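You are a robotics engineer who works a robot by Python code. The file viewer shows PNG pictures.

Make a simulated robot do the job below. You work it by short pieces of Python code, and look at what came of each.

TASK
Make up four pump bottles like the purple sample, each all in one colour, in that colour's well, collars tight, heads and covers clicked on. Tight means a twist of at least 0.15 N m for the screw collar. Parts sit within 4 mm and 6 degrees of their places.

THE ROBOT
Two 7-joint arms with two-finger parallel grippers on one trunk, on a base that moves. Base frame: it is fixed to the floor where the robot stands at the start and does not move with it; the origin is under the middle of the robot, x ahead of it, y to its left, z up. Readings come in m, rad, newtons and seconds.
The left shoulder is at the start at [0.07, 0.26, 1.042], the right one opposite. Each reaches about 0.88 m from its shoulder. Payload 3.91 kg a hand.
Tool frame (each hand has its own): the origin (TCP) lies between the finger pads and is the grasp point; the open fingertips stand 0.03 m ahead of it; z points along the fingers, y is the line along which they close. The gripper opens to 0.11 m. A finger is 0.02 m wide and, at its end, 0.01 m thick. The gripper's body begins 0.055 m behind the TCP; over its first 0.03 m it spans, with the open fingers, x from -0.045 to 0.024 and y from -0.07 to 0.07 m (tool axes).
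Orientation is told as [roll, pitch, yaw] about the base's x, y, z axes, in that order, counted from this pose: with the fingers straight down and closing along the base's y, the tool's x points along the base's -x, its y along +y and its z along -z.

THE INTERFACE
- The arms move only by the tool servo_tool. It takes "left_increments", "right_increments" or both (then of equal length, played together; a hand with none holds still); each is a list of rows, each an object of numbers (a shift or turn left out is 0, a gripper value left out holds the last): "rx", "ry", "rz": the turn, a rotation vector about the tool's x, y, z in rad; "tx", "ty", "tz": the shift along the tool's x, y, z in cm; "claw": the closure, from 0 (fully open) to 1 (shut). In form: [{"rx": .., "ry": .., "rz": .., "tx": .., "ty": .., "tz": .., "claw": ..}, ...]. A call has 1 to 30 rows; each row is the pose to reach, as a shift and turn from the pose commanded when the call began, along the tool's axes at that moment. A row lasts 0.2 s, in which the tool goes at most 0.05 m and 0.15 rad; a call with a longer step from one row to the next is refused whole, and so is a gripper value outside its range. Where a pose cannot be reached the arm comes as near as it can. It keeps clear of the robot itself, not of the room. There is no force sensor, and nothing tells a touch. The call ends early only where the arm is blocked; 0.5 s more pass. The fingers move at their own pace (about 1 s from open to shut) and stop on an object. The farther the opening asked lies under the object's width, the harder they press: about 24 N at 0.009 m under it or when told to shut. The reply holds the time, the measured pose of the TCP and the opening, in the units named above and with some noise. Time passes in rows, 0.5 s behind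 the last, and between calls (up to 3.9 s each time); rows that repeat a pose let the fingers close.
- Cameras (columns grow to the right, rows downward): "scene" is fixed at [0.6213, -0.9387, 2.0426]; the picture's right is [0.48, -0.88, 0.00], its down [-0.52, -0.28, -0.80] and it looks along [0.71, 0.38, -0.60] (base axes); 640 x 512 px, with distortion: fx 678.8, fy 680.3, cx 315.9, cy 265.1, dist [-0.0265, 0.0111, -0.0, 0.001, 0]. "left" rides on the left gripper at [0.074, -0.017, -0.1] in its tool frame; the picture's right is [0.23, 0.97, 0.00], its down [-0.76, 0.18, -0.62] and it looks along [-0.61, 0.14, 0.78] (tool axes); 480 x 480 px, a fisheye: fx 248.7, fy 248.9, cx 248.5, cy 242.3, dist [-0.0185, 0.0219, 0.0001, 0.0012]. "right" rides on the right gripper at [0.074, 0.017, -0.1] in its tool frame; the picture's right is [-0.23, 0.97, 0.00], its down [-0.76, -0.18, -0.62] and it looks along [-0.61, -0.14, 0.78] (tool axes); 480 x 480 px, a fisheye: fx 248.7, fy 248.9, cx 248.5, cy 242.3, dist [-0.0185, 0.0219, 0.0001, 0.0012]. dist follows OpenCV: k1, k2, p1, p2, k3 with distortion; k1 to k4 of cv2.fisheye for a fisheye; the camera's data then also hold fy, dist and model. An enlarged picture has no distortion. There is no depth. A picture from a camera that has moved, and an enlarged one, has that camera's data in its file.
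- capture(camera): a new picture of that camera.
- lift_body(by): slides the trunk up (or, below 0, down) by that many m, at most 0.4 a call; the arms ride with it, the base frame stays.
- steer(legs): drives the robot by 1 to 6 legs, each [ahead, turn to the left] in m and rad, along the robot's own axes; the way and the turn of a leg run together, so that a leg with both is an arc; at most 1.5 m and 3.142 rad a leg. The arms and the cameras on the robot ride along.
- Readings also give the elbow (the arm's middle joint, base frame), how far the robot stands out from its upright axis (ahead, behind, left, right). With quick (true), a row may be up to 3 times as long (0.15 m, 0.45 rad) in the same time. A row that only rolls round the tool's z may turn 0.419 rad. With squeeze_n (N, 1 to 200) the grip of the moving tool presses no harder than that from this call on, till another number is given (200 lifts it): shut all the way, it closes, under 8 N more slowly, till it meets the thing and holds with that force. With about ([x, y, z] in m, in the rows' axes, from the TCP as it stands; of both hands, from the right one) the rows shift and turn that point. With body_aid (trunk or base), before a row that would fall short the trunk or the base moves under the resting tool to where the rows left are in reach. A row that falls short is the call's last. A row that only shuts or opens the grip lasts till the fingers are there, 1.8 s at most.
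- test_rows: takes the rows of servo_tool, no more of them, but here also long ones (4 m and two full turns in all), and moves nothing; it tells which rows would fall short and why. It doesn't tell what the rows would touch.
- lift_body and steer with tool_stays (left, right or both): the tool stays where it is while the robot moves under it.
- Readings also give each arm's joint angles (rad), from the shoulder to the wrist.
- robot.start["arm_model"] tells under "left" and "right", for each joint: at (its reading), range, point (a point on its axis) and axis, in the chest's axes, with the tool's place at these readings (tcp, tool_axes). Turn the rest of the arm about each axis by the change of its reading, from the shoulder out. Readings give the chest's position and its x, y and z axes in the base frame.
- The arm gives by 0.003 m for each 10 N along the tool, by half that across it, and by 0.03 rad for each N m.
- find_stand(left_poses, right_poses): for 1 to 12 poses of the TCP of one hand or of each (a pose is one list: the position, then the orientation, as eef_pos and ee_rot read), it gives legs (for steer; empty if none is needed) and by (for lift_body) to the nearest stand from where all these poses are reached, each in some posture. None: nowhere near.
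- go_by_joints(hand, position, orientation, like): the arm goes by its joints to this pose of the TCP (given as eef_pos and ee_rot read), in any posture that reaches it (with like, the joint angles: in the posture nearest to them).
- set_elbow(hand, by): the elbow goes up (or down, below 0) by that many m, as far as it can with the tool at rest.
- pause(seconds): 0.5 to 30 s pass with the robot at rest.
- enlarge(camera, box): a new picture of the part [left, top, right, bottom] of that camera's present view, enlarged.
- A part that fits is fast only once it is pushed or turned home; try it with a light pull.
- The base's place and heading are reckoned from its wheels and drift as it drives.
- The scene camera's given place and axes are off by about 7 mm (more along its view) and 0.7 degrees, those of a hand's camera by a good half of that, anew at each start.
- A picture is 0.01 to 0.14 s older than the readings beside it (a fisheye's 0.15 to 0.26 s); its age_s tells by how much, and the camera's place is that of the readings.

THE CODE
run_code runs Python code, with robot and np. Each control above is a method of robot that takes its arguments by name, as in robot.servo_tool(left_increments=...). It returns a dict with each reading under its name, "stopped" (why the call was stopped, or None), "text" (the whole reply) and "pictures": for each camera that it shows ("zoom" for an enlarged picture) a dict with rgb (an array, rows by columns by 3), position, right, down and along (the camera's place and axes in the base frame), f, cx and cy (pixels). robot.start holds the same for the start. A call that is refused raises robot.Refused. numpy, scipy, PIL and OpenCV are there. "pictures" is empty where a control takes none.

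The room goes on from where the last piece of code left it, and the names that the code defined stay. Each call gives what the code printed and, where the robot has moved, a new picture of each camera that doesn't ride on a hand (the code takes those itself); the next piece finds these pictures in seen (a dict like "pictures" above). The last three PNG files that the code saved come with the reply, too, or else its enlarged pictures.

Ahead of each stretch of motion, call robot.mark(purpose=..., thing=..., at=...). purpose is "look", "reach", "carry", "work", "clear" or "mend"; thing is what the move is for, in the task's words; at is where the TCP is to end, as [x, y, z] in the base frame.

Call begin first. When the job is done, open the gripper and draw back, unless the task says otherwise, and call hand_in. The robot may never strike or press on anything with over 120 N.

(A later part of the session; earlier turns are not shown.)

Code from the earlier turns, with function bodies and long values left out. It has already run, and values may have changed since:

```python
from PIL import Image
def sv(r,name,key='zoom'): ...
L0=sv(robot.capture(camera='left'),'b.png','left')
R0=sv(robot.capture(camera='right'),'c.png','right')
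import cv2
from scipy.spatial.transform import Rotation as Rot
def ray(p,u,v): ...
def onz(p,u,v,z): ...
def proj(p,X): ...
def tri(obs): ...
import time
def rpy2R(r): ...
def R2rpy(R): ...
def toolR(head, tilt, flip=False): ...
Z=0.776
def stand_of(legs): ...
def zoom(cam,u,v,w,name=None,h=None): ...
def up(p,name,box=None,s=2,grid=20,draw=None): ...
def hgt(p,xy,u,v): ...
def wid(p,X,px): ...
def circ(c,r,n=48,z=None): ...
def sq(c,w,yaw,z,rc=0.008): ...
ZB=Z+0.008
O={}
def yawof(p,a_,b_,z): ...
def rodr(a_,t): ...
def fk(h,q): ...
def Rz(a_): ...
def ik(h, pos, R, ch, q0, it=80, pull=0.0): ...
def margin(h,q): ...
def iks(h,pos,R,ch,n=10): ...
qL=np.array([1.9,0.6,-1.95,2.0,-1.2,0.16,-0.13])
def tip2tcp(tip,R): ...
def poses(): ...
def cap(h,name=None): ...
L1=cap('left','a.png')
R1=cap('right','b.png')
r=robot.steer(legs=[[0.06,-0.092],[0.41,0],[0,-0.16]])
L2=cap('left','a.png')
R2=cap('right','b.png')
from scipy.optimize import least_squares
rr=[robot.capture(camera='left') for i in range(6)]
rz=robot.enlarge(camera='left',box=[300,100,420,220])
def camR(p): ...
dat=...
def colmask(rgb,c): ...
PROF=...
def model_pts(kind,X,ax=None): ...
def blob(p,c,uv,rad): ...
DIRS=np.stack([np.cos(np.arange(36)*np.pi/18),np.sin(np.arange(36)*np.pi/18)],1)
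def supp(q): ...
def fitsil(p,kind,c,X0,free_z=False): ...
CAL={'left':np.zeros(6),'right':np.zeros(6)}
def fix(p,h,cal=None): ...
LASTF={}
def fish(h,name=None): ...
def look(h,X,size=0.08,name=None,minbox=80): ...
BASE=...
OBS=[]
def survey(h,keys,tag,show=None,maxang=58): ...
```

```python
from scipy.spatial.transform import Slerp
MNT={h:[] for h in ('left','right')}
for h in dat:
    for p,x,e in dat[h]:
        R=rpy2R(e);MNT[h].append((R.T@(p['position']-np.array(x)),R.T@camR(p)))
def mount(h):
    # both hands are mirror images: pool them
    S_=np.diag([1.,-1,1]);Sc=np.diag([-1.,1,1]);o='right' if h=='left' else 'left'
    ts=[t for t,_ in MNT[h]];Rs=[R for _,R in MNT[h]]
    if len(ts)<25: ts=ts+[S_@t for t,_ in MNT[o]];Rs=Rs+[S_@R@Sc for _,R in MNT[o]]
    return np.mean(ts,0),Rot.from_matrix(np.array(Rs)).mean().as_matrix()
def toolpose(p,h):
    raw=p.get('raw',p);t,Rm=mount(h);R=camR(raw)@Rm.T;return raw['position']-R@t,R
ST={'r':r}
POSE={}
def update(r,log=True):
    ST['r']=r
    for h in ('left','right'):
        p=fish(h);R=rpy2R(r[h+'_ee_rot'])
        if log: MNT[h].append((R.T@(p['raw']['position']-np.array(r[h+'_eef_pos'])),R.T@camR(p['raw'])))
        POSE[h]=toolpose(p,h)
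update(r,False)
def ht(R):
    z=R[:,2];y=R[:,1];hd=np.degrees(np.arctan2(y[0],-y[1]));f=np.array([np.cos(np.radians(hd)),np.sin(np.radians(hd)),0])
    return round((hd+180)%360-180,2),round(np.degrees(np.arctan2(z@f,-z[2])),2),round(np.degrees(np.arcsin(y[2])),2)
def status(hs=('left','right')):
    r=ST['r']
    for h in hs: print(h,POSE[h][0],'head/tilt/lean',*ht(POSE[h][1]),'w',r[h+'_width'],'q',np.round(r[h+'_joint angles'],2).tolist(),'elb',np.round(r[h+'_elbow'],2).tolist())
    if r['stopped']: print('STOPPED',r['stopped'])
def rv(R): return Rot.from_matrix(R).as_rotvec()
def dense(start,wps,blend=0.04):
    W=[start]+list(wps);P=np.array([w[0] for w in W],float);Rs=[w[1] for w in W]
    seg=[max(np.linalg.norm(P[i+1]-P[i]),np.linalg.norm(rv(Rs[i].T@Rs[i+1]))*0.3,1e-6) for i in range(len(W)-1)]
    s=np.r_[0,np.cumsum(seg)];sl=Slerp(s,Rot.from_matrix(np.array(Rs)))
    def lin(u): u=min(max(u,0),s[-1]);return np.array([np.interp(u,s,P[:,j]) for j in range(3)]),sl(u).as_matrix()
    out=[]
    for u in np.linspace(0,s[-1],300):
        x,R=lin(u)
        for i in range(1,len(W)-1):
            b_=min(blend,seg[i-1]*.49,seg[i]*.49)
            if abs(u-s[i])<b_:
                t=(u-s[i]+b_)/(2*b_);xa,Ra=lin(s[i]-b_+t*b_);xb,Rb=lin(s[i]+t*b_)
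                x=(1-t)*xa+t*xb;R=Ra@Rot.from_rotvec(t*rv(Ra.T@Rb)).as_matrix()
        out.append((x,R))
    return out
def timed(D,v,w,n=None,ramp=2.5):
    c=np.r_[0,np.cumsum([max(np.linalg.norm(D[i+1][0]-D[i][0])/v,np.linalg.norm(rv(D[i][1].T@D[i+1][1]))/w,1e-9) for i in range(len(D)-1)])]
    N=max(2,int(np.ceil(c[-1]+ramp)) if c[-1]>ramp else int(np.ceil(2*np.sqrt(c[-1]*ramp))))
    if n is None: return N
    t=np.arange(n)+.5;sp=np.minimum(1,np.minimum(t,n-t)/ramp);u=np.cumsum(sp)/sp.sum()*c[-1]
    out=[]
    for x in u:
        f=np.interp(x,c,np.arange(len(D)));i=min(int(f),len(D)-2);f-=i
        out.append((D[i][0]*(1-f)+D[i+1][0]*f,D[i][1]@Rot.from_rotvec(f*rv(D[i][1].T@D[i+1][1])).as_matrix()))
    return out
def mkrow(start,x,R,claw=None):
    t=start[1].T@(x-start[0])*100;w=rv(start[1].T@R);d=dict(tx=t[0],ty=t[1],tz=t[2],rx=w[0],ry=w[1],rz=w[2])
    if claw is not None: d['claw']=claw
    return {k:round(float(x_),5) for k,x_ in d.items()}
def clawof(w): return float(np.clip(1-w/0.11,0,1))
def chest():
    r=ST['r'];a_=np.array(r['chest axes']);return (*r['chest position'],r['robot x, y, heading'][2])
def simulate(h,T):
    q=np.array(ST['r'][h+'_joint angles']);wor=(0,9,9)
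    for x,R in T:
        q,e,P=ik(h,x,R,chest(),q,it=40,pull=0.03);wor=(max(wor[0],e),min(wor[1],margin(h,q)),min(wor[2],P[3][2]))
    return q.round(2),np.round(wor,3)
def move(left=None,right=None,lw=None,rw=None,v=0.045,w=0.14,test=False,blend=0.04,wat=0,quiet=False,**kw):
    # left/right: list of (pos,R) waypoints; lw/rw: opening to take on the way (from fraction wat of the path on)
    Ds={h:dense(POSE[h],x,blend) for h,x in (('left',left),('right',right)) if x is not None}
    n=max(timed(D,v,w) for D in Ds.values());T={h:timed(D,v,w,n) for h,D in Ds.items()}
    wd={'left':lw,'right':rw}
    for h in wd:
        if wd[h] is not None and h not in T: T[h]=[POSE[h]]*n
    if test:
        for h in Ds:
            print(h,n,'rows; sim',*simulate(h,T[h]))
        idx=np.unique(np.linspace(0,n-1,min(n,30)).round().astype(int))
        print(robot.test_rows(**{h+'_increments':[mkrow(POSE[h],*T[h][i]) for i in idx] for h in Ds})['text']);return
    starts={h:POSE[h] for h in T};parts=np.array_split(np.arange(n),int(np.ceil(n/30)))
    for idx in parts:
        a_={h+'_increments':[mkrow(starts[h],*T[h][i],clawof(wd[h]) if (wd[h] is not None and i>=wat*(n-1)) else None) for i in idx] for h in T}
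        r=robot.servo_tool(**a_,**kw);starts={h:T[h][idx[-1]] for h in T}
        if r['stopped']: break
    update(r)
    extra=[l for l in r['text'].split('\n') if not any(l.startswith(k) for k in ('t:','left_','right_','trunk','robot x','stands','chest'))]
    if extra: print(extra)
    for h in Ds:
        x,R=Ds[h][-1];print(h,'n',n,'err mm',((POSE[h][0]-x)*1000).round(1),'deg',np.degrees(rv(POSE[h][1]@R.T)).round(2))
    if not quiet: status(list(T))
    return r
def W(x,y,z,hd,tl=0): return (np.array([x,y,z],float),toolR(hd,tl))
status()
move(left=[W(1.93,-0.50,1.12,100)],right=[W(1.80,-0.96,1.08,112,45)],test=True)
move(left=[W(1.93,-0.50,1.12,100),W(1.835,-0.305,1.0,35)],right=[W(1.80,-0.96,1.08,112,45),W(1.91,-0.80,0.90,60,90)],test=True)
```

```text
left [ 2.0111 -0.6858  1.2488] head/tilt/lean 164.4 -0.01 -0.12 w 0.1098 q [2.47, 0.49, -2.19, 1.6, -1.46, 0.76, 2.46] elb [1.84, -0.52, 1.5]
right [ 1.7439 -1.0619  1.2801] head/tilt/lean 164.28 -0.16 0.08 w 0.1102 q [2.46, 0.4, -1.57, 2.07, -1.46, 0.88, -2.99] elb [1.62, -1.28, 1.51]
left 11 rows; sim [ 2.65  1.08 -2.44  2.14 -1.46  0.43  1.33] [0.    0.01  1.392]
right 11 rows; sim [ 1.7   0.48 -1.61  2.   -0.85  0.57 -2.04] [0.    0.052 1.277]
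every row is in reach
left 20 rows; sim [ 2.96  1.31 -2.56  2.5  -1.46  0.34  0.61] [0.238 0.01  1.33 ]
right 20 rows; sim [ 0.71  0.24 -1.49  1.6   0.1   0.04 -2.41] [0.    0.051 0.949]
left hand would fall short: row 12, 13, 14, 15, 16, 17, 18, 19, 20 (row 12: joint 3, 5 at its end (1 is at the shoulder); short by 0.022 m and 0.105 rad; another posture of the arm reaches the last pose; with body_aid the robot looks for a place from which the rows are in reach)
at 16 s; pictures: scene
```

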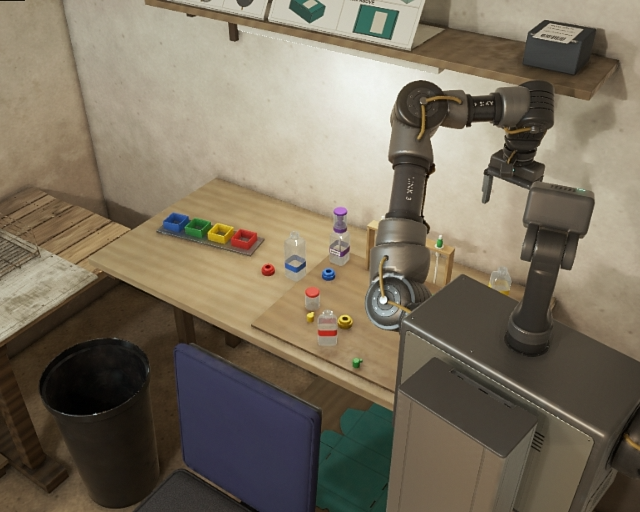

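```python
for k in BASE: BASE[k][:2]+=[0.008,0.016]
BOT={c:np.array([O['bot_'+c][0]+.008,O['bot_'+c][1]+.016]) for c in 'rbgy'}
def ana(h,pos,R,ch,n=72):
    # sweep joint 6 (gives the point of joint 5), then solve the rest numerically by walking the null space
    sols=[]
    for q,m_,_ in iks(h,pos,R,ch,8):
        if any(np.abs(q-s).max()<0.15 for s in sols): continue
        sols.append(q)
        for sg in (1,-1):
            qq=q.copy();prev=None
            for i in range(60):
                x,Rx,P,A=fk(h,qq);J=np.r_[np.cross(A,x-P).T,A.T];nv=np.linalg.svd(J)[2][-1]
                nv=nv*(sg*np.sign(nv[np.abs(nv).argmax()]) if prev is None else np.sign(nv@prev));prev=nv
                qn=qq+0.12*nv
                if margin(h,qn)<0.012: break
                qq,e,_=ik(h,pos,R,ch,qn,it=6)
                if e>1e-3: break
                sols.append(qq)
    return np.array(sols)
def swivel(h,q):
    x,R,P,A=fk(h,q);u=P[5]-P[1];u/=np.linalg.norm(u);e=P[3]-P[1];up_=np.array([0,0,1.])-u[2]*u;up_/=np.linalg.norm(up_);lf=np.cross(up_,u)
    return np.degrees(np.arctan2(e@lf,e@up_))
def report(nm,pos,R,ch,h='left'):
    S_=ana(h,pos,R,ch)
    if not len(S_): print(nm,'NONE');return
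    m_=np.array([margin(h,q) for q in S_]);sw=np.array([swivel(h,q) for q in S_]);i=m_.argmax()
    nb=S_[:,1]<1.571
    print('%-12s'%nm,'sw(j2<90)',(sw[nb].min().round(),sw[nb].max().round()) if nb.any() else None,'sw(j2>90)',(sw[~nb].min().round(),sw[~nb].max().round()) if (~nb).any() else None,'best',S_[i].round(2),'m%.2f sw%.0f'%(m_[i],sw[i]))
np.set_printoptions(legacy='1.25')
SP=np.array([1.96,-0.72])
def poses():
    L=[]
    for k,z,hd,tl in [('bot_r',.872,35,0),('bot_r',.97,35,0),('bot_b',.92,40,20),('bot_g',.90,0,0),('bot_y',.88,-5,15),('col_r',.78,52,35),('col_b',.787,40,15),('col_y',.787,35,0),('cov_r',.81,45,0),('cov_y',.81,20,0),('cov_b',.8,-20,0),('h_g',.79,-52,0),('h_r',.78,-11,0),('h_b',.78,-60,0),('h_y',.78,0,0),('p_y',.95,20,25),('p_b',1.11,20,25),('col_g',.79,55,65)]:
        R=toolR(hd,tl);xy=BOT[k[-1]] if k[:3]=='bot' else BASE[k];L.append((k,tip2tcp([xy[0],xy[1],z],R),R))
    for z,hd,tl in [(.86,-20,0),(.96,-20,0),(1.09,0,25),(.93,0,25),(.86,0,35)]:
        R=toolR(hd,tl);L.append(('spot%.2f/%d'%(z,tl),tip2tcp([*SP,z],R),R))
    return L
t0=time.time();ch=chest()
for k,pos,R in poses(): report(k,pos,R,ch)
print(time.time()-t0)
```

```text
bot_r        sw(j2<90) (-68.0, 21.0) sw(j2>90) (-31.0, 70.0) best [ 0.38  1.85 -1.01  2.   -0.92  0.   -0.44] m0.52 sw43
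bot_r        sw(j2<90) None sw(j2>90) (-11.0, 65.0) best [ 0.37  2.05 -0.82  2.08 -1.01  0.2  -0.4 ] m0.44 sw45
bot_b        sw(j2<90) (-176.0, 175.0) sw(j2>90) (-7.0, 27.0) best [ 0.85  0.84  0.73  0.72  0.86 -1.43  2.17] m0.58 sw-151
bot_g        sw(j2<90) (36.0, 65.0) sw(j2>90) None best [ 1.81  0.72 -2.18  1.51 -1.13  0.21 -0.51] m0.34 sw49
bot_y        sw(j2<90) (-179.0, 179.0) sw(j2>90) None best [ 1.63  0.48 -2.1   0.93 -0.98  0.17 -0.83] m0.46 sw43
col_r        sw(j2<90) (-175.0, 175.0) sw(j2>90) None best [ 0.89  1.13 -2.3   0.29 -0.12  0.39 -0.23] m0.25 sw-4
col_b        sw(j2<90) (-175.0, 173.0) sw(j2>90) None best [ 0.54  0.83  0.61  0.66 -0.73 -1.24 -2.36] m0.62 sw146
col_y        sw(j2<90) (-78.0, 76.0) sw(j2>90) (-4.0, 43.0) best [ 1.51  1.48 -2.09  1.64 -0.99 -0.04 -0.54] m0.47 sw50
cov_r        sw(j2<90) (-72.0, 73.0) sw(j2>90) (-6.0, 36.0) best [ 1.52  1.46 -2.08  1.17 -1.05  0.2  -0.74] m0.42 sw45
cov_y        sw(j2<90) (-180.0, 180.0) sw(j2>90) None best [ 1.5   0.86 -2.11  0.85 -1.07  0.34 -0.85] m0.39 sw36
cov_b        sw(j2<90) (34.0, 61.0) sw(j2>90) None best [ 1.6   0.41 -2.42  2.43 -0.92 -0.57  0.16] m0.09 sw38
h_g          sw(j2<90) (-67.0, -24.0) sw(j2>90) (-3.0, 48.0) best [ 1.49  0.33  2.19  2.23  1.12 -0.42 -1.55] m0.28 sw-54
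h_r          sw(j2<90) (-64.0, 67.0) sw(j2>90) None best [ 1.52  0.95 -2.33  2.33 -0.94 -0.54 -0.28] m0.19 sw42
h_b          sw(j2<90) (40.0, 77.0) sw(j2>90) None best [ 1.49  1.17 -2.09  1.92 -1.01 -0.22 -1.65] m0.45 sw52
h_y          sw(j2<90) (46.0, 77.0) sw(j2>90) (-6.0, 46.0) best [-0.5   1.63 -0.26  1.45 -0.82  0.13 -1.35] m0.65 sw39
p_y          sw(j2<90) (-179.0, 180.0) sw(j2>90) None best [1.76 0.4  1.99 1.08 0.94 0.03 0.63] m0.53 sw-45
p_b          sw(j2<90) (-68.0, 71.0) sw(j2>90) (15.0, 70.0) best [2.16 0.23 2.03 1.3  0.86 0.34 0.5 ] m0.53 sw-34
col_g        sw(j2<90) (-176.0, 179.0) sw(j2>90) None best [ 0.94  0.88 -1.51  0.94 -0.35 -1.1  -0.71] m0.90 sw68
spot0.86/0   sw(j2<90) (35.0, 70.0) sw(j2>90) None best [ 1.76  0.56 -2.19  1.94 -1.03 -0.03 -0.32] m0.38 sw50
spot0.96/0   sw(j2<90) (34.0, 65.0) sw(j2>90) None best [ 2.03  0.56 -2.21  2.04 -1.06  0.18 -0.24] m0.35 sw48
spot1.09/25  sw(j2<90) (26.0, 55.0) sw(j2>90) (58.0, 58.0) best [ 2.51  0.41 -2.38  2.37 -0.95 -0.02  0.44] m0.14 sw34
spot0.93/25  sw(j2<90) (28.0, 54.0) sw(j2>90) None best [ 2.    0.39 -2.37  2.33 -1.06 -0.49  0.52] m0.18 sw36
spot0.86/35  sw(j2<90) (-179.0, 177.0) sw(j2>90) None best [ 0.17  0.43 -0.52  2.29  0.02 -1.81 -2.29] m0.20 sw148
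11.77838921546936
at 16 s; pictures: none, as the robot has not moved
```

```python
def tr(h,wps):
    t=robot.test_rows(**{h+'_increments':[mkrow(POSE[h],*w_) for w_ in wps]})['text'];return t
print(tr('left',[W(1.96,-0.62,1.0,100),W(1.93,-0.45,0.97,60),W(1.836,-0.303,0.96,35),W(1.836,-0.303,0.90,35)]))
print(tr('left',[W(1.96,-0.70,0.95,60),W(1.96,-0.70,0.92,0),W(1.93,-0.45,0.97,20),W(1.836,-0.303,0.96,35),W(1.836,-0.303,0.90,35)]))
print(tr('left',[W(1.96,-0.62,1.0,100),W(1.93,-0.45,0.97,60,20),W(1.836,-0.303,0.96,35,20),W(1.836,-0.303,0.90,35,20)]))
for hd,zt in [(0,1.23),(-16,1.33)]:
    ch=(1.434,-0.832,zt,np.radians(hd));print(ch)
    for k,pos,R in poses():
        if k in('col_r','bot_b','col_b','bot_y','p_y','p_b'): 
            for ex in (0,10,20):
                hd_,tl,_=ht(R);R2=toolR(hd_,tl+ex);p2=pos+.03*R[:,2]-.03*R2[:,2]
                q,e,P=ik('left',p2,R2,ch,qL,pull=.1)
                if e<1e-3: break
            print('%-8s'%k,'tilt',tl+ex,q.round(2),round(e,4))
        else:
            q,e,P=ik('left',pos,R,ch,[1.4,.9,-1.9,1.8,-1,0,-.4],pull=.15);print('%-8s'%k,q.round(2),round(e,4),'m%.2f'%margin('left',q))
```

```text
left hand would fall short: row 3, 4 (row 3: joint 3, 5 at its end (1 is at the shoulder); short by 0.125 m and 0.314 rad; another posture of the arm reaches the last pose; with body_aid the robot looks for a place from which the rows are in reach)
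left hand would fall short: row 4, 5 (row 4: joint 3, 5 at its end (1 is at the shoulder); short by 0.127 m and 0.192 rad; another posture of the arm reaches the last pose; with body_aid the robot looks for a place from which the rows are in reach)
left hand would fall short: row 3, 4 (row 3: joint 3, 5 at its end (1 is at the shoulder); short by 0.131 m and 0.332 rad; another posture of the arm reaches the last pose; with body_aid the robot looks for a place from which the rows are in reach)
(1.434, -0.832, 1.23, 0.0)
bot_r    [ 1.42  1.32 -1.6   1.83 -1.4  -0.08 -0.46] 0.0 m0.06
bot_r    [ 2.22  1.29 -2.27  1.92 -1.44  0.13 -0.38] 0.0 m0.02
bot_b    tilt 20.0 [ 1.57  0.74 -2.55  0.3  -0.73  0.71 -0.79] 0.0002
bot_g    [ 1.66  0.27 -1.98  1.03 -1.28  0.27 -0.78] 0.0 m0.19
bot_y    tilt 25.0 [ 1.47  0.05 -1.73  0.44 -0.99 -0.04 -1.24] 0.0
col_r    tilt 55.0 [ 0.88  0.89 -1.35  0.45 -0.16 -0.29 -1.21] 0.0
col_b    tilt 25.0 [ 1.22  0.74 -1.52  0.45 -0.86 -0.12 -1.17] 0.0
col_y    [ 1.27  1.06 -1.63  1.41 -1.23 -0.1  -0.62] 0.0 m0.24
cov_r    [ 1.34  1.   -1.67  0.85 -1.26  0.1  -0.91] 0.0 m0.20
cov_y    [ 1.44  0.37 -2.1   0.44 -1.13  0.43 -1.  ] 0.0251 m0.34
cov_b    [ 1.48  0.3  -2.05  2.21 -1.2  -0.37 -0.05] 0.0 m0.26
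h_g      [ 1.16  1.19 -1.63  2.1  -1.26 -0.35 -1.62] 0.0 m0.21
h_r      [ 1.36  0.69 -1.93  2.12 -1.23 -0.39 -0.36] 0.0 m0.24
h_b      [ 1.38  0.77 -1.83  1.66 -1.19 -0.17 -1.74] 0.0 m0.27
h_y      [ 1.19  1.16 -1.57  1.23 -1.19 -0.02 -1.51] 0.0 m0.28
p_y      tilt 25.0 [ 1.6   0.53 -1.84  0.44 -1.06  0.11 -1.23] 0.0
p_b      tilt 25.0 [ 1.9   0.5  -1.89  0.61 -1.33  0.1  -1.09] 0.0
col_g    [ 1.    0.32 -1.39  0.34  0.02 -0.86 -1.29] 0.0 m0.31
spot0.86/0 [ 1.63  0.22 -1.95  1.6  -1.2   0.05 -0.55] 0.0 m0.26
spot0.96/0 [ 1.87  0.23 -1.98  1.7  -1.2   0.25 -0.47] 0.0 m0.26
spot1.09/25 [ 2.18  0.27 -1.91  2.08 -1.23  0.01  0.21] 0.0 m0.23
spot0.93/25 [ 1.8   0.23 -2.    2.04 -1.23 -0.39  0.22] 0.0 m0.24
spot0.86/35 [ 1.59  0.17 -2.08  2.02 -1.29 -0.78  0.32] 0.0 m0.18
(1.434, -0.832, 1.33, -0.2792526803190927)
bot_r    [ 0.35  1.66 -1.16  1.83 -0.77 -0.11 -0.53] 0.0 m0.68
bot_r    [ 0.33  1.86 -0.98  2.   -0.88  0.01 -0.44] 0.0 m0.52
bot_b    tilt 20.0 [ 1.19  1.18 -1.89  0.38 -0.78  0.4  -1.07] 0.0
bot_g    [ 1.41  0.74 -1.78  1.32 -1.24 -0.04 -0.71] 0.0 m0.23
bot_y    tilt 15.0 [ 1.31  0.41 -1.64  0.56 -1.03 -0.07 -1.22] 0.0
col_r    tilt 55.0 [ 0.51  1.12 -1.73  0.58  0.03 -0.33 -0.48] 0.0414
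col_b    tilt 25.0 [ 0.81  1.01 -1.43  0.5  -0.59  0.03 -1.01] 0.0
col_y    [ 0.54  1.32 -1.21  1.4  -0.89 -0.1  -0.69] 0.0 m0.57
cov_r    [ 0.7   1.29 -1.32  0.88 -0.96  0.19 -0.88] 0.0 m0.51
cov_y    [ 1.22  0.67 -2.13  0.44 -0.9   0.53 -0.9 ] 0.0 m0.40
cov_b    [ 1.05  0.63 -1.92  2.14 -1.22 -0.7  -0.19] 0.0 m0.25
h_g      [ 0.29  1.41 -1.22  1.98 -0.72 -0.47 -1.89] 0.0 m0.53
h_r      [ 0.73  1.01 -1.51  2.03 -1.1  -0.67 -0.64] 0.0 m0.36
h_b      [ 0.84  1.1  -1.48  1.65 -1.01 -0.35 -1.9 ] 0.0 m0.45
h_y      [ 0.42  1.38 -1.23  1.19 -0.76  0.1  -1.48] 0.0 m0.71
p_y      tilt 25.0 [ 1.24  1.1  -1.42  0.9  -0.96 -0.19 -1.2 ] 0.0
p_b      tilt 25.0 [ 1.72  1.13 -1.61  1.19 -1.34 -0.25 -0.92] 0.0
col_g    [ 0.78  0.47 -1.41  0.11  0.   -0.69 -0.97] 0.0064 m0.08
spot0.86/0 [ 1.33  0.6  -1.84  1.73 -1.2  -0.26 -0.54] 0.0 m0.27
spot0.96/0 [ 1.62  0.62 -1.94  1.93 -1.24 -0.08 -0.36] 0.0 m0.23
spot1.09/25 [ 2.04  0.51 -2.11  2.39 -1.29 -0.31  0.53] 0.0 m0.12
spot0.93/25 [ 1.55  0.52 -2.09  2.17 -1.29 -0.72  0.38] 0.0 m0.18
spot0.86/35 [ 1.26  0.49 -2.04  2.02 -1.36 -1.1   0.38] 0.0 m0.10
at 16 s; pictures: scene
```

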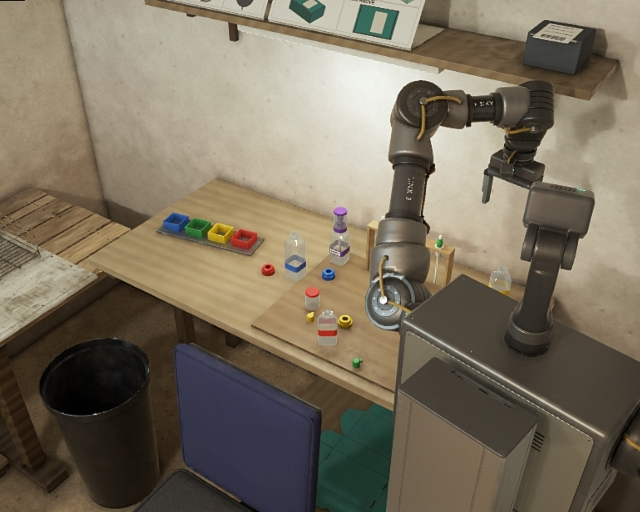

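```python
def fkw(h,q,ch=None):
    ch=ch or chest();x,R,P,A=fk(h,q);Rc=Rz(ch[3]);o=np.array(ch[:3]);return Rc@x+o,Rc@R,P@Rc.T+o
def jpath(h,q0,q1,ch=None,n=9):
    for t in np.linspace(0,1,n):
        x,R,P=fkw(h,(1-t)*np.array(q0)+t*np.array(q1),ch);print('  ',x.round(3),'off-vertical %.0f'%np.degrees(np.arccos(-R[2,2])),'z axis',R[:,2].round(2),'elb',P[3].round(2))
qB=np.array([0.37,2.05,-0.82,2.08,-1.01,0.2,-0.4])
qb,e,_=ik('left',*W(1.836,-0.303,1.0,35),chest(),qB,pull=.1);print(qb,e)
jpath('left',ST['r']['left_joint angles'],qb)
qs,e,_=ik('left',*W(1.96,-0.72,1.0,-23),chest(),[1.9,.56,-2.1,2,-1.1,0,-.3],pull=.1);print(qs,e)
jpath('left',qb,qs)
```

```text
[ 0.2264  2.112  -0.8127  2.0858 -0.8554  0.216  -0.3727] 4.861115853968146e-08
   [ 2.011 -0.687  1.249] off-vertical 0 z axis [-0.  0. -1.] elb [ 1.83 -0.51  1.49]
   [ 2.01  -0.684  1.148] off-vertical 15 z axis [-0.18 -0.18 -0.97] elb [ 1.88 -0.46  1.4 ]
   [ 1.994 -0.664  1.064] off-vertical 27 z axis [-0.28 -0.35 -0.89] elb [ 1.89 -0.4   1.31]
   [ 1.97  -0.624  0.997] off-vertical 34 z axis [-0.29 -0.49 -0.82] elb [ 1.85 -0.34  1.24]
   [ 1.939 -0.566  0.948] off-vertical 37 z axis [-0.22 -0.56 -0.8 ] elb [ 1.79 -0.29  1.21]
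   [ 1.904 -0.492  0.921] off-vertical 34 z axis [-0.13 -0.54 -0.83] elb [ 1.72 -0.25  1.21]
   [ 1.868 -0.414  0.923] off-vertical 25 z axis [-0.05 -0.42 -0.9 ] elb [ 1.67 -0.23  1.26]
   [ 1.842 -0.346  0.953] off-vertical 13 z axis [-0.01 -0.23 -0.97] elb [ 1.64 -0.24  1.33]
   [ 1.836 -0.303  1.   ] off-vertical 0 z axis [-0. -0. -1.] elb [ 1.65 -0.27  1.41]
[ 1.9138  0.6233 -1.9756  2.0291 -1.2708  0.1615 -0.3215] 3.5997096190416936e-08
   [ 1.836 -0.303  1.   ] off-vertical 0 z axis [-0. -0. -1.] elb [ 1.65 -0.27  1.41]
   [ 1.833 -0.347  0.947] off-vertical 10 z axis [-0.01 -0.17 -0.98] elb [ 1.64 -0.24  1.34]
   [ 1.844 -0.411  0.908] off-vertical 19 z axis [-0.05 -0.32 -0.95] elb [ 1.67 -0.23  1.27]
   [ 1.862 -0.485  0.888] off-vertical 25 z axis [-0.1  -0.42 -0.9 ] elb [ 1.71 -0.25  1.22]
   [ 1.881 -0.559  0.886] off-vertical 29 z axis [-0.16 -0.45 -0.88] elb [ 1.76 -0.28  1.19]
   [ 1.898 -0.623  0.9  ] off-vertical 28 z axis [-0.21 -0.42 -0.88] elb [ 1.82 -0.32  1.18]
   [ 1.916 -0.672  0.924] off-vertical 23 z axis [-0.21 -0.32 -0.92] elb [ 1.88 -0.37  1.21]
   [ 1.935 -0.704  0.957] off-vertical 13 z axis [-0.15 -0.17 -0.97] elb [ 1.91 -0.43  1.26]
   [ 1.96 -0.72  1.  ] off-vertical 0 z axis [-0. -0. -1.] elb [ 1.92 -0.49  1.33]
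at 16 s; pictures: none, as the robot has not moved
```

```python
q0={h:np.array(ST['r'][h+'_joint angles']) for h in POSE};P_0=dict(POSE)
wl=[W(1.97,-0.55,1.07,95)];wr=[W(1.80,-0.94,1.08,105,40)]
robot.mark(purpose='reach',thing='red bottle',at=[1.97,-0.55,1.07])
move(left=wl,right=wr)
def sim2(h,q,start,wps,ch=None,pull=0.0,out=False):
    D=dense(start,wps);T=timed(D,0.03,0.1,timed(D,0.03,0.1));wor=0;Q=[]
    for x,R in T:
        q,e,P=ik(h,x,R,ch or chest(),q,it=30,pull=pull);wor=max(wor,e);Q.append(q)
    return (q,wor,np.array(Q)) if out else (q,wor)
print(sim2('left',q0['left'],P_0['left'],wl),sim2('right',q0['right'],P_0['right'],wr),chest())
survey('left',list(BASE),'L3','a.png');survey('right',list(BASE),'R3','b.png');Image.fromarray(np.hstack([LASTF['left']['rgb'],LASTF['right']['rgb']])).save('c.png')
```

```text
["left joints allow a turn about the tool's z of: [4.363, -1.571]", "right joints allow a turn about the tool's z of: [4.887, -1.222]"]
left n 12 err mm [-1.8 -2.7  0.9] deg [ 0.01 -0.19 -0.02]
right n 12 err mm [-0.  -2.   0.4] deg [0.02 0.09 0.07]
left [ 1.9682 -0.5527  1.0709] head/tilt/lean 94.98 -0.0 0.19 w 0.1098 q [2.4, 0.94, -2.41, 2.07, -1.25, 0.34, 1.34] elb [1.83, -0.37, 1.4]
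right [ 1.8    -0.942   1.0804] head/tilt/lean 105.07 40.04 -0.08 w 0.1102 q [1.75, 0.44, -1.63, 2.07, -0.83, 0.42, -1.84] elb [1.73, -1.32, 1.3]
(array([ 2.4041,  0.9493, -2.4212,  2.057 , -1.2505,  0.3368,  1.3269]), 0.00019742649234567782) (array([ 1.6688,  0.425 , -1.5018,  2.0653, -0.9536,  0.3988, -1.8567]), 0.00010581057634559686) (1.4346, -0.8347, 1.2321, -0.277)
cov_y [ 2.1249 -0.4183] d [  0.  -17.4] grow 3.5 med 0.17 rad 59
cov_g [ 2.0732 -0.5343] d [ -2.8 -21.7] grow 3.0 med 0.11 rad 73
cov_b [ 1.7654 -0.7125] d [-14.3 -26.2] grow 1.9 med 0.23 rad 57
h_b [ 1.9201 -0.5134] d [ -8.7 -20.7] grow 0.5 med 0.37 rad 33
h_r [ 1.8029 -0.5976] d [-11.  -22.5] grow 1.0 med 0.44 rad 34
p_g [ 2.1784 -0.5025] d [  6.5 -21.3] grow 2.0 med 0.60 rad 42
cov_b [ 1.7717 -0.6813] d [-8.1  5.1] grow 2.5 med 0.22 rad 53
h_g [ 1.7811 -0.394 ] d [-5.5 19.3] grow 1.2 med 0.26 rad 23
h_b [ 1.9295 -0.4787] d [ 0.7 14. ] grow 0.7 med 0.31 rad 22
h_r [ 1.81  -0.566] d [-3.9  9.1] grow 2.3 med 0.31 rad 24
at 19 s; pictures: scene, a.png, b.png, c.png
```

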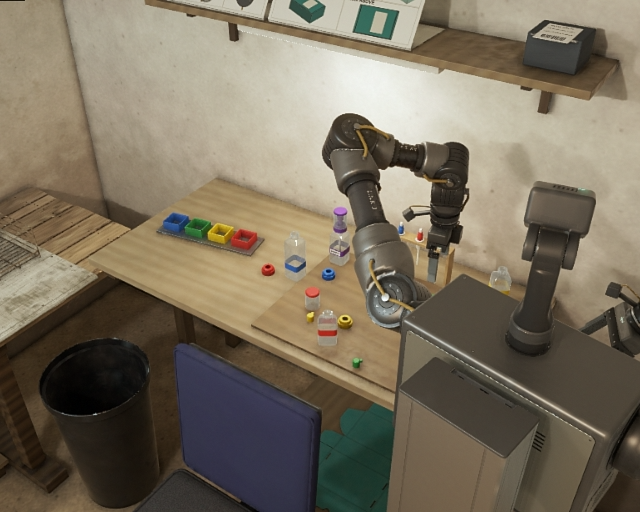

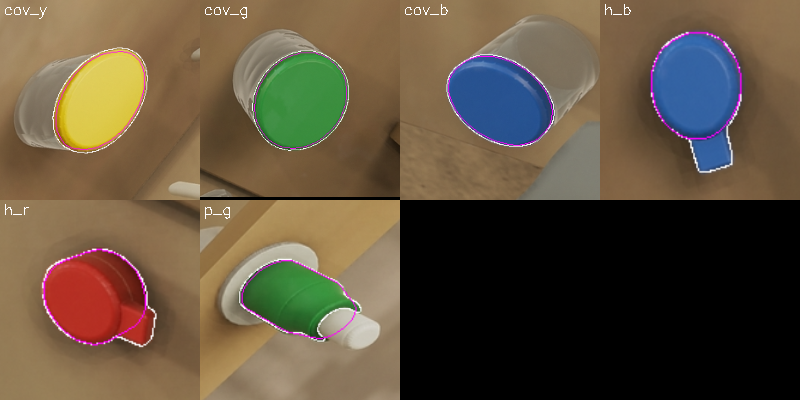

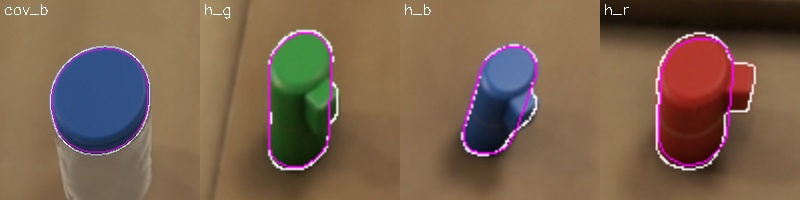

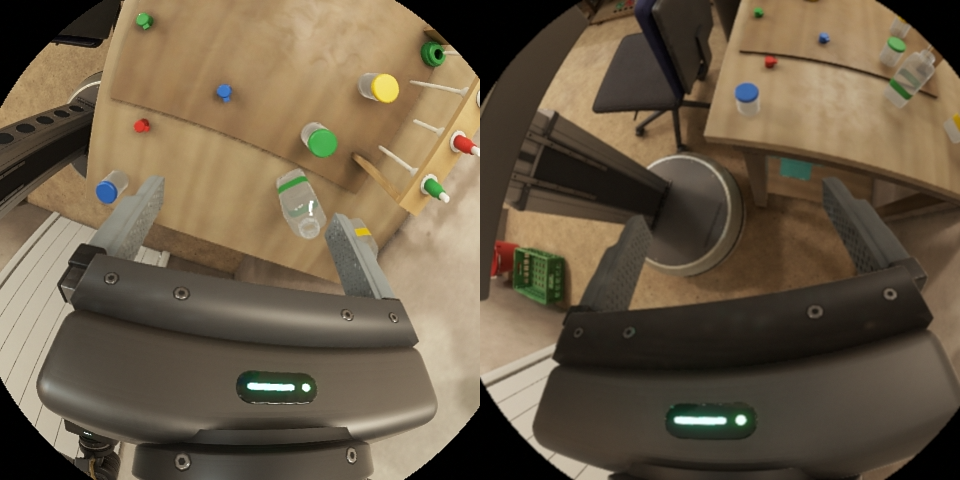

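```python
NOZ=dict(h_y=-4.,h_g=-52.,h_b=-60.,h_r=-11.)
_MP={}
def model_pts(kind,X,ax=None,yaw=None,s=1.0):
    if kind not in _MP: _MP[kind]=np.concatenate([circ([0,0,z],r_,40) for r_,z in PROF[kind]])
    P=_MP[kind]
    if kind=='h' and yaw is not None:
        P=np.r_[P,np.array([[.0172,y,z] for y in(-.0035,.0035) for z in(.013,.019)])@Rz(np.radians(yaw)).T]
    P=P*s
    if ax is not None: P=P@ax.T
    return P+np.array(X)
LV=dict(Z=0.785,tb=0.008,rack=0.161,s=1.0)
ONB=set('col_b col_y col_g cov_r cov_y cov_g h_y h_g h_b'.split())
def basez(k,L): return L['Z']+(L['tb'] if k in ONB or k[0]=='p' else 0)+(L['rack'] if k[0]=='p' else 0)
EXTRA=[]   # extra residual functions of the calibration
def BA(obs=None,verbose=True,sp=0.0004,sr=0.0008):
    obs=obs or OBS;keys=sorted({o['k'] for o in obs});tags=sorted({o['tag'] for o in obs});hk=[k for k in keys if k[0]=='h']
    cols=sorted({o['h']+o['k'][-1] for o in obs})
    for o in obs:
        if 'so' not in o: o['so']=supp(o['ct'])
    x0=np.r_[CAL['left'],CAL['right'],LV['Z'],LV['tb'],LV['rack'],LV['s'],np.concatenate([BASE[k][:2] for k in keys]),[NOZ[k]/1000 for k in hk],np.zeros(len(cols)),np.zeros(6*len(tags))]
    i1=16+2*len(keys);i2=i1+len(hk);i3=i2+len(cols)
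    def unpack(x): return {'left':x[:6],'right':x[6:12]},dict(Z=x[12],tb=x[13],rack=x[14],s=x[15])
    def one(x,o,cal,L):
        j=keys.index(o['k']);t=tags.index(o['tag']);p=fix(o['p'],o['h'],cal[o['h']]+x[i3+6*t:i3+6*t+6]);X=np.r_[x[16+2*j:18+2*j],basez(o['k'],L)]
        yaw=x[i1+hk.index(o['k'])]*1000 if o['k'] in hk else None
        pxm=p['f']/((X-p['position'])@p['along'])
        return (supp(proj(p,model_pts(o['k'].split('_')[0],X,None,yaw,L['s'])))+x[i2+cols.index(o['h']+o['k'][-1])]*1000-o['so'])/pxm/0.0003
    def f(x):
        cal,L=unpack(x);R_=[]
        for o in obs:
            e=one(x,o,cal,L);R_.append(np.sign(e)*np.sqrt(np.log1p(e*e/4)*4)/3)
        R_+= [x[0:3]/.004,x[3:6]/.007,x[6:9]/.004,x[9:12]/.007,[(x[13]-.008)/.002,(x[14]-.161)/.003,(x[15]-1)/.02],x[i2:i3]/.002,(x[i3:].reshape(-1,6)/np.array([sp]*3+[sr]*3)).ravel()]
        for g in EXTRA: R_.append(g(cal))
        return np.concatenate(R_)
    s=least_squares(lambda v:f(x0+v*1e-3),np.zeros(len(x0)),diff_step=None,max_nfev=40,x_scale='jac',ftol=1e-5);x=x0+s.x*1e-3
    cov=np.linalg.pinv(s.jac.T@s.jac);sd=np.sqrt(np.diag(cov))
    cal,L=unpack(x);CAL.update({h:c.copy() for h,c in cal.items()});LV.update(L)
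    for j,k in enumerate(keys): BASE[k]=np.r_[x[16+2*j:18+2*j],basez(k,L)]
    for k in BASE: BASE[k][2]=basez(k,L)
    for j,k in enumerate(hk): NOZ[k]=x[i1+j]*1000
    if verbose:
        print('cal L',(x[:6]*1e3).round(1),'sd',sd[:6].round(1));print('cal R',(x[6:12]*1e3).round(1),'sd',sd[6:12].round(1));print({k:round(v,4) for k,v in L.items()},'sd',sd[12:16].round(1),'cost',round(s.cost,1),'n',len(obs))
        print({k:(BASE[k][:2].round(4).tolist()) for k in keys});print(NOZ,dict(zip(cols,(x[i2:i3]*1e3).round(1))))
        print('views',{t:(x[i3+6*j:i3+6*j+6]*1e3).round(1).tolist() for j,t in enumerate(tags)})
        print('bad',[(o['k'],o['tag'],round(float(np.median(np.abs(one(x,o,cal,L))))*.3,2)) for o in obs if np.median(np.abs(one(x,o,cal,L)))>1.0])
t0=time.time();BA();print(time.time()-t0)
fl=zoom('left',150,205,80);fr=zoom('left',345,240,80);gl=zoom('right',158,240,80);gr=zoom('right',357,205,80)
def fingerbox(h,sg,w=None):
    x,R=POSE[h];w=w or ST['r'][h+'_width']
    return [x+R@np.array(v) for v in [[.01,sg*w/2,-.02],[.01,sg*w/2,.03],[-.01,sg*w/2,.03],[-.01,sg*w/2,-.02],[-.01,sg*w/2,.03],[.01,sg*w/2,.03],[.01,sg*(w/2+.01),.03],[.01,sg*(w/2+.01),0]]]
Image.fromarray(np.hstack([up(fix(fl,'left'),None,s=1.2,grid=40,draw=[(fingerbox('left',-1),(255,0,255))]),up(fix(fr,'left'),None,s=1.2,grid=40,draw=[(fingerbox('left',1),(255,0,255))])])).save('a.png')
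Image.fromarray(np.hstack([up(fix(gl,'right'),None,s=1.2,grid=40,draw=[(fingerbox('right',-1),(255,0,255))]),up(fix(gr,'right'),None,s=1.2,grid=40,draw=[(fingerbox('right',1),(255,0,255))])])).save('b.png')
```

```text
code22:36: RuntimeWarning: invalid value encountered in sqrt
  cov=np.linalg.pinv(s.jac.T@s.jac);sd=np.sqrt(np.diag(cov))
cal L [-0.2 -3.6 -6.1  1.2 -1.9 -3.4] sd [1.4 1.6 2.  2.4 2.9 2.7]
cal R [-1.9 -6.1  5.5 -1.3  1.8 -2. ] sd [1.7 1.1 2.5 2.4 2.3 2.7]
{'Z': 0.7982, 'tb': 0.0091, 'rack': 0.1593, 's': 0.982} sd [1.7 0.5 0.7 4.6] cost 102.2 n 27
{'col_b': [2.0746, -0.1961], 'col_g': [2.1853, -0.31], 'col_y': [1.9069, -0.3334], 'cov_b': [1.7718, -0.6944], 'cov_g': [2.0622, -0.5249], 'cov_r': [1.9328, -0.2204], 'cov_y': [2.1105, -0.4159], 'h_b': [1.9181, -0.5052], 'h_g': [1.78, -0.4272], 'h_r': [1.8063, -0.5857], 'h_y': [1.8772, -0.2439], 'p_b': [2.1648, -0.3756], 'p_g': [2.1539, -0.494], 'p_r': [2.1595, -0.4348], 'p_y': [2.171, -0.3162]}
{'h_y': 1.3511079503943786, 'h_g': -6924.541762496198, 'h_b': -63.960477024093684, 'h_r': -5.415014668728471} {'leftb': -0.7, 'leftg': -0.3, 'leftr': -0.5, 'lefty': 0.7, 'rightb': -0.8, 'rightg': -0.3, 'rightr': -0.6}
views {'L2': [-0.1, -0.0, -0.1, 0.1, -0.0, -0.3], 'L3': [0.1, -0.0, 0.1, -0.1, -0.0, 0.3], 'R2': [0.0, 0.0, 0.0, 0.0, 0.2, -0.1], 'R3': [-0.1, -0.1, 0.0, -0.1, -0.2, 0.1]}
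bad [('col_b', 'L2', 0.33), ('h_y', 'L2', 0.43), ('h_r', 'L2', 0.48), ('p_y', 'L2', 0.6), ('p_b', 'L2', 0.34), ('p_r', 'L2', 0.41), ('p_g', 'L2', 0.31), ('h_b', 'R2', 0.42), ('h_r', 'R2', 0.56), ('h_r', 'R3', 0.63)]
16.841299533843994
at 19 s; pictures: a.png, b.png
```

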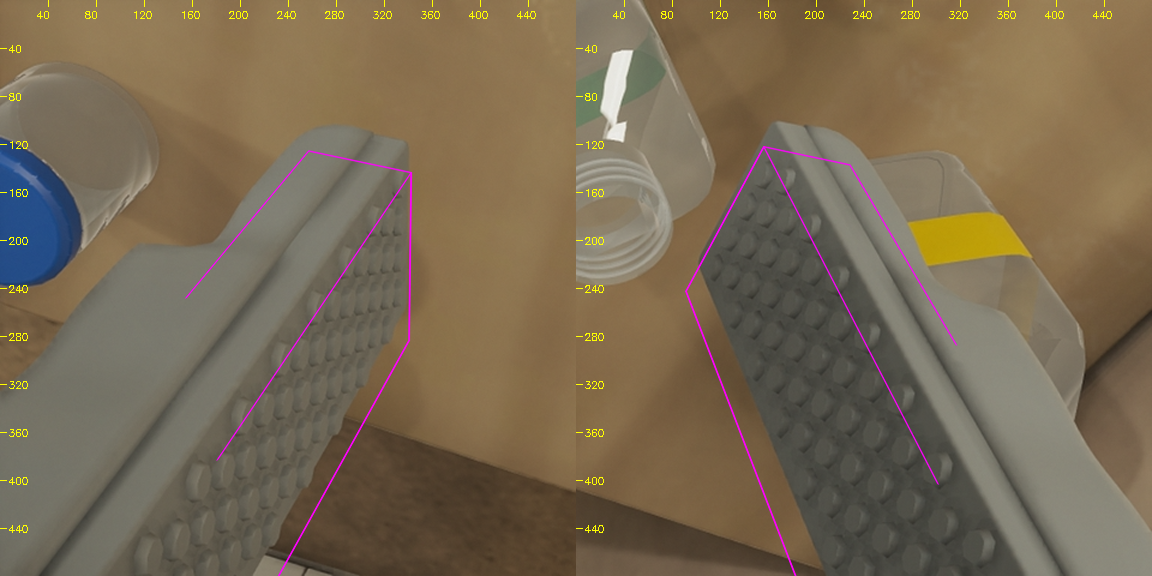

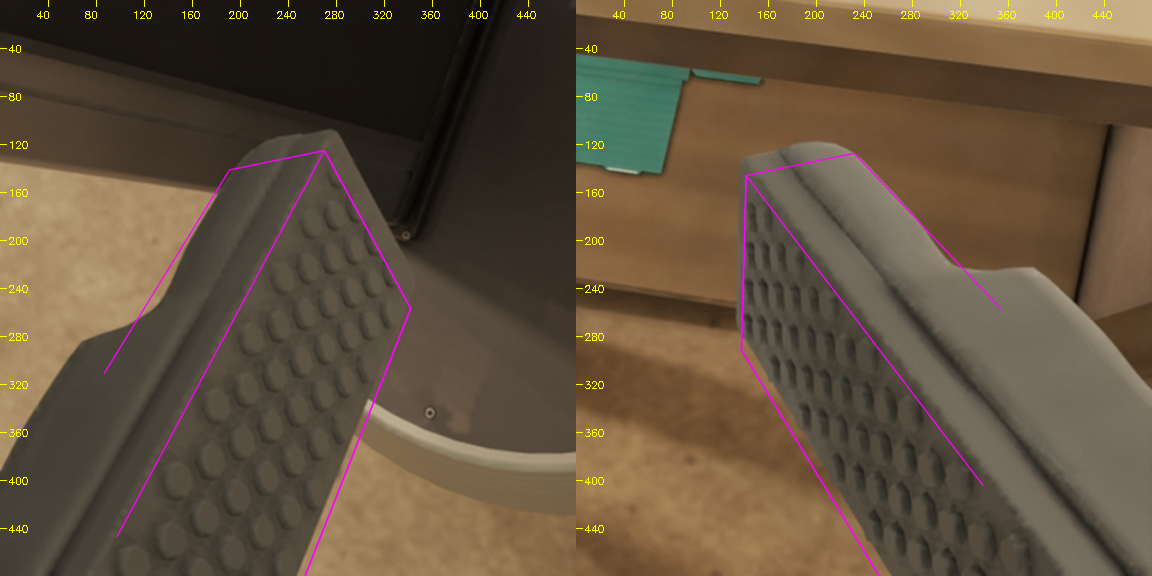

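```python
NOZ['h_g']=-52.
FING=[('left',fl,-1,(340,119),(340,250)),('left',fr,1,(168,101),(103,217)),('right',gl,-1,(279,107),(346,239)),('right',gr,1,(138,131),(135,271))]
FING=[(h,{k:v for k,v in p.items() if k!='rgb'},sg,a_,b_,0.11) for h,p,sg,a_,b_ in FING]
def fing_res(cal):
    o=[]
    for h,p,sg,a_,b_,w in FING:
        x,R=toolpose(p,h);q=fix(p,h,cal[h]);P=np.array([x+R@[s_*.0096,sg*w/2,.03] for s_ in(1,-1)]);pxm=q['f']/((P[0]-q['position'])@q['along'])
        o.append((proj(q,P).mean(0)-np.mean([a_,b_],0))/pxm/0.0005)
    return np.concatenate(o)
EXTRA[:]=[fing_res]
BA();print(fing_res(CAL)*.5,mount('left')[0])
Z=LV['Z'];ZB=Z+LV['tb']
def T(xy,z,hd,tl=0):
    R=toolR(hd,tl);return (tip2tcp([xy[0],xy[1],z],R),R)
def reswivel(h,q,pose,ch,sw):
    for i in range(80):
        d=sw-swivel(h,q)
        if abs(d)<1.5: break
        x,Rx,P,A=fk(h,q);nv=np.linalg.svd(np.r_[np.cross(A,x-P).T,A.T])[2][-1]
        nv*=np.sign((swivel(h,q+.01*nv)-swivel(h,q))*d)
        if margin(h,q+.04*nv)<0.011: break
        q,e,_=ik(h,*pose,ch,q+.04*nv,it=6)
    return q
SP=np.array([1.93,-0.725]);br=np.array([1.826,-0.322])
qn=np.array(ST['r']['left_joint angles']);print(swivel('left',qn))
for hd in (-15.9,-8,0):
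  for zt in (1.232,1.30,1.36):
    ch=(1.4346,-0.8335,zt,np.radians(hd));q1,e,_=ik('left',*POSE['left'],ch,qn,it=100)
    for sw in (None,80):
        q=q1 if sw is None else reswivel('left',q1,POSE['left'],ch,sw)
        s0=swivel('left',q)
        qa,e1=sim2('left',q,POSE['left'],[T(br,.96,35),T(br,.89,35)],ch)
        qb,e2=sim2('left',qa,T(br,.89,35),[T(br,.935,35),T(SP,.935,-23),T(SP,.88,-23)],ch)
        print(hd,zt,'sw%.0f'%s0,qa.round(2),round(e1,3),qb.round(2),round(e2,3))
```

```text
cal L [-0.6  0.4 -4.9  7.4 -3.1 -5.1] sd [0.5 0.5 0.8 1.8 1.9 2.1]
cal R [-2.  -3.9  4.6 -0.6  0.9 -3. ] sd [0.5 0.4 0.9 1.9 1.7 1.7]
{'Z': 0.7999, 'tb': 0.009, 'rack': 0.1595, 's': 0.9809} sd [0.9 0.4 0.7 4.2] cost 108.0 n 27
{'col_b': [2.0736, -0.1993], 'col_g': [2.1838, -0.3131], 'col_y': [1.9065, -0.3354], 'cov_b': [1.7718, -0.6961], 'cov_g': [2.0618, -0.5268], 'cov_r': [1.9327, -0.2228], 'cov_y': [2.1101, -0.418], 'h_b': [1.9179, -0.507], 'h_g': [1.7797, -0.4288], 'h_r': [1.8061, -0.5875], 'h_y': [1.8769, -0.2459], 'p_b': [2.1641, -0.3787], 'p_g': [2.1532, -0.4965], 'p_r': [2.159, -0.4374], 'p_y': [2.1702, -0.3197]}
{'h_y': 1.041368198341558, 'h_g': -57.673777623931095, 'h_b': -63.938926278764825, 'h_r': -5.008147444780147} {'leftb': -0.8, 'leftg': -0.4, 'leftr': -0.5, 'lefty': 0.7, 'rightb': -0.8, 'rightg': -0.3, 'rightr': -0.7}
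views {'L2': [-0.3, -0.3, -0.3, 0.6, 0.1, -0.6], 'L3': [0.3, -0.0, -0.0, -0.3, -0.1, 0.5], 'R2': [-0.2, 0.0, 0.1, -0.1, 0.0, -0.4], 'R3': [0.1, -0.3, -0.1, 0.3, -0.0, 0.3]}
bad [('col_b', 'L2', 0.32), ('h_y', 'L2', 0.41), ('h_r', 'L2', 0.47), ('p_y', 'L2', 0.68), ('p_b', 'L2', 0.35), ('p_r', 'L2', 0.44), ('p_g', 'L2', 0.52), ('h_b', 'R2', 0.57), ('h_r', 'R2', 0.72), ('h_b', 'L3', 0.34), ('h_r', 'R3', 0.68)]
[ 0.3497  0.3142 -0.4181  0.1895 -0.1012  0.073   0.1547  0.3207] [ 0.0731 -0.017  -0.1009]
54.90101699986794
-15.9 1.232 sw55 [ 2.96  1.38 -2.56  2.5  -1.4   0.28  0.72] 0.298 [ 1.88  0.5  -2.31  2.08 -0.93 -0.03 -0.23] 0.294
-15.9 1.232 sw65 [ 2.96  1.42 -2.56  2.5  -1.45  0.28  0.67] 0.281 [ 1.88  0.5  -2.31  2.08 -0.93 -0.03 -0.23] 0.277
-15.9 1.3 sw52 [ 1.12  1.73 -1.68  1.98 -1.03 -0.15 -0.48] 0.18 [ 1.36  0.63 -1.72  1.93 -1.37 -0.26 -0.41] 0.0
-15.9 1.3 sw67 [ 1.29  1.74 -1.82  1.98 -1.07 -0.16 -0.48] 0.168 [ 1.36  0.63 -1.72  1.93 -1.37 -0.26 -0.41] 0.0
-15.9 1.36 sw48 [ 1.87  1.68 -2.54  1.86 -0.93 -0.21 -0.55] 0.0 [ 1.55  0.48 -2.3   1.85 -0.85 -0.21 -0.39] 0.0
-15.9 1.36 sw69 [ 1.38  1.64 -2.13  1.87 -0.84 -0.19 -0.53] 0.0 [ 1.36  0.58 -1.96  1.82 -1.12 -0.29 -0.48] 0.0
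-8 1.232 sw49 [ 2.38  1.57 -2.56  2.02 -1.41 -0.08 -0.38] 0.245 [ 1.86  0.33 -2.26  1.94 -0.92  0.05 -0.3 ] 0.076
-8 1.232 sw64 [ 2.38  1.57 -2.56  2.02 -1.41 -0.08 -0.38] 0.232 [ 1.86  0.33 -2.26  1.94 -0.92  0.05 -0.3 ] 0.076
-8 1.3 sw47 [ 2.05  1.48 -2.55  1.94 -1.08 -0.14 -0.42] 0.0 [ 1.68  0.32 -2.27  1.84 -0.91 -0.06 -0.37] 0.0
-8 1.3 sw67 [ 1.65  1.51 -2.11  1.93 -1.14 -0.15 -0.44] 0.0 [ 1.53  0.41 -1.98  1.81 -1.16 -0.14 -0.45] 0.0
-8 1.36 sw45 [ 1.77  1.37 -2.55  1.84 -0.79 -0.15 -0.44] 0.0 [ 1.56  0.29 -2.3   1.71 -0.84 -0.11 -0.44] 0.0
-8 1.36 sw69 [ 1.33  1.43 -2.    1.82 -0.93 -0.19 -0.49] 0.0 [ 1.36  0.4  -1.92  1.67 -1.16 -0.24 -0.58] 0.0
0 1.232 sw44 [ 2.15  1.22 -2.55  1.96 -1.11  0.02 -0.31] 0.0 [ 1.83  0.16 -2.22  1.79 -0.93  0.13 -0.39] 0.0
0 1.232 sw61 [ 1.92  1.3  -2.2   1.95 -1.26 -0.02 -0.34] 0.0 [ 1.72  0.22 -2.03  1.76 -1.13  0.06 -0.45] 0.0
0 1.3 sw43 [ 1.92  1.17 -2.55  1.88 -0.91 -0.06 -0.34] 0.0 [ 1.69  0.13 -2.27  1.69 -0.88  0.04 -0.44] 0.0
0 1.3 sw65 [ 1.59  1.27 -2.04  1.86 -1.13 -0.12 -0.4 ] 0.0 [ 1.52  0.23 -1.96  1.64 -1.17 -0.08 -0.56] 0.0
0 1.36 sw42 [ 1.72  1.1  -2.55  1.77 -0.73 -0.08 -0.36] 0.0 [ 1.56  0.1  -2.32  1.57 -0.82 -0.   -0.5 ] 0.0
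0 1.36 sw69 [ 1.34  1.22 -1.93  1.74 -1.01 -0.17 -0.48] 0.0 [ 1.36  0.22 -1.91  1.5  -1.17 -0.18 -0.69] 0.0
at 19 s; pictures: none, as the robot has not moved
```

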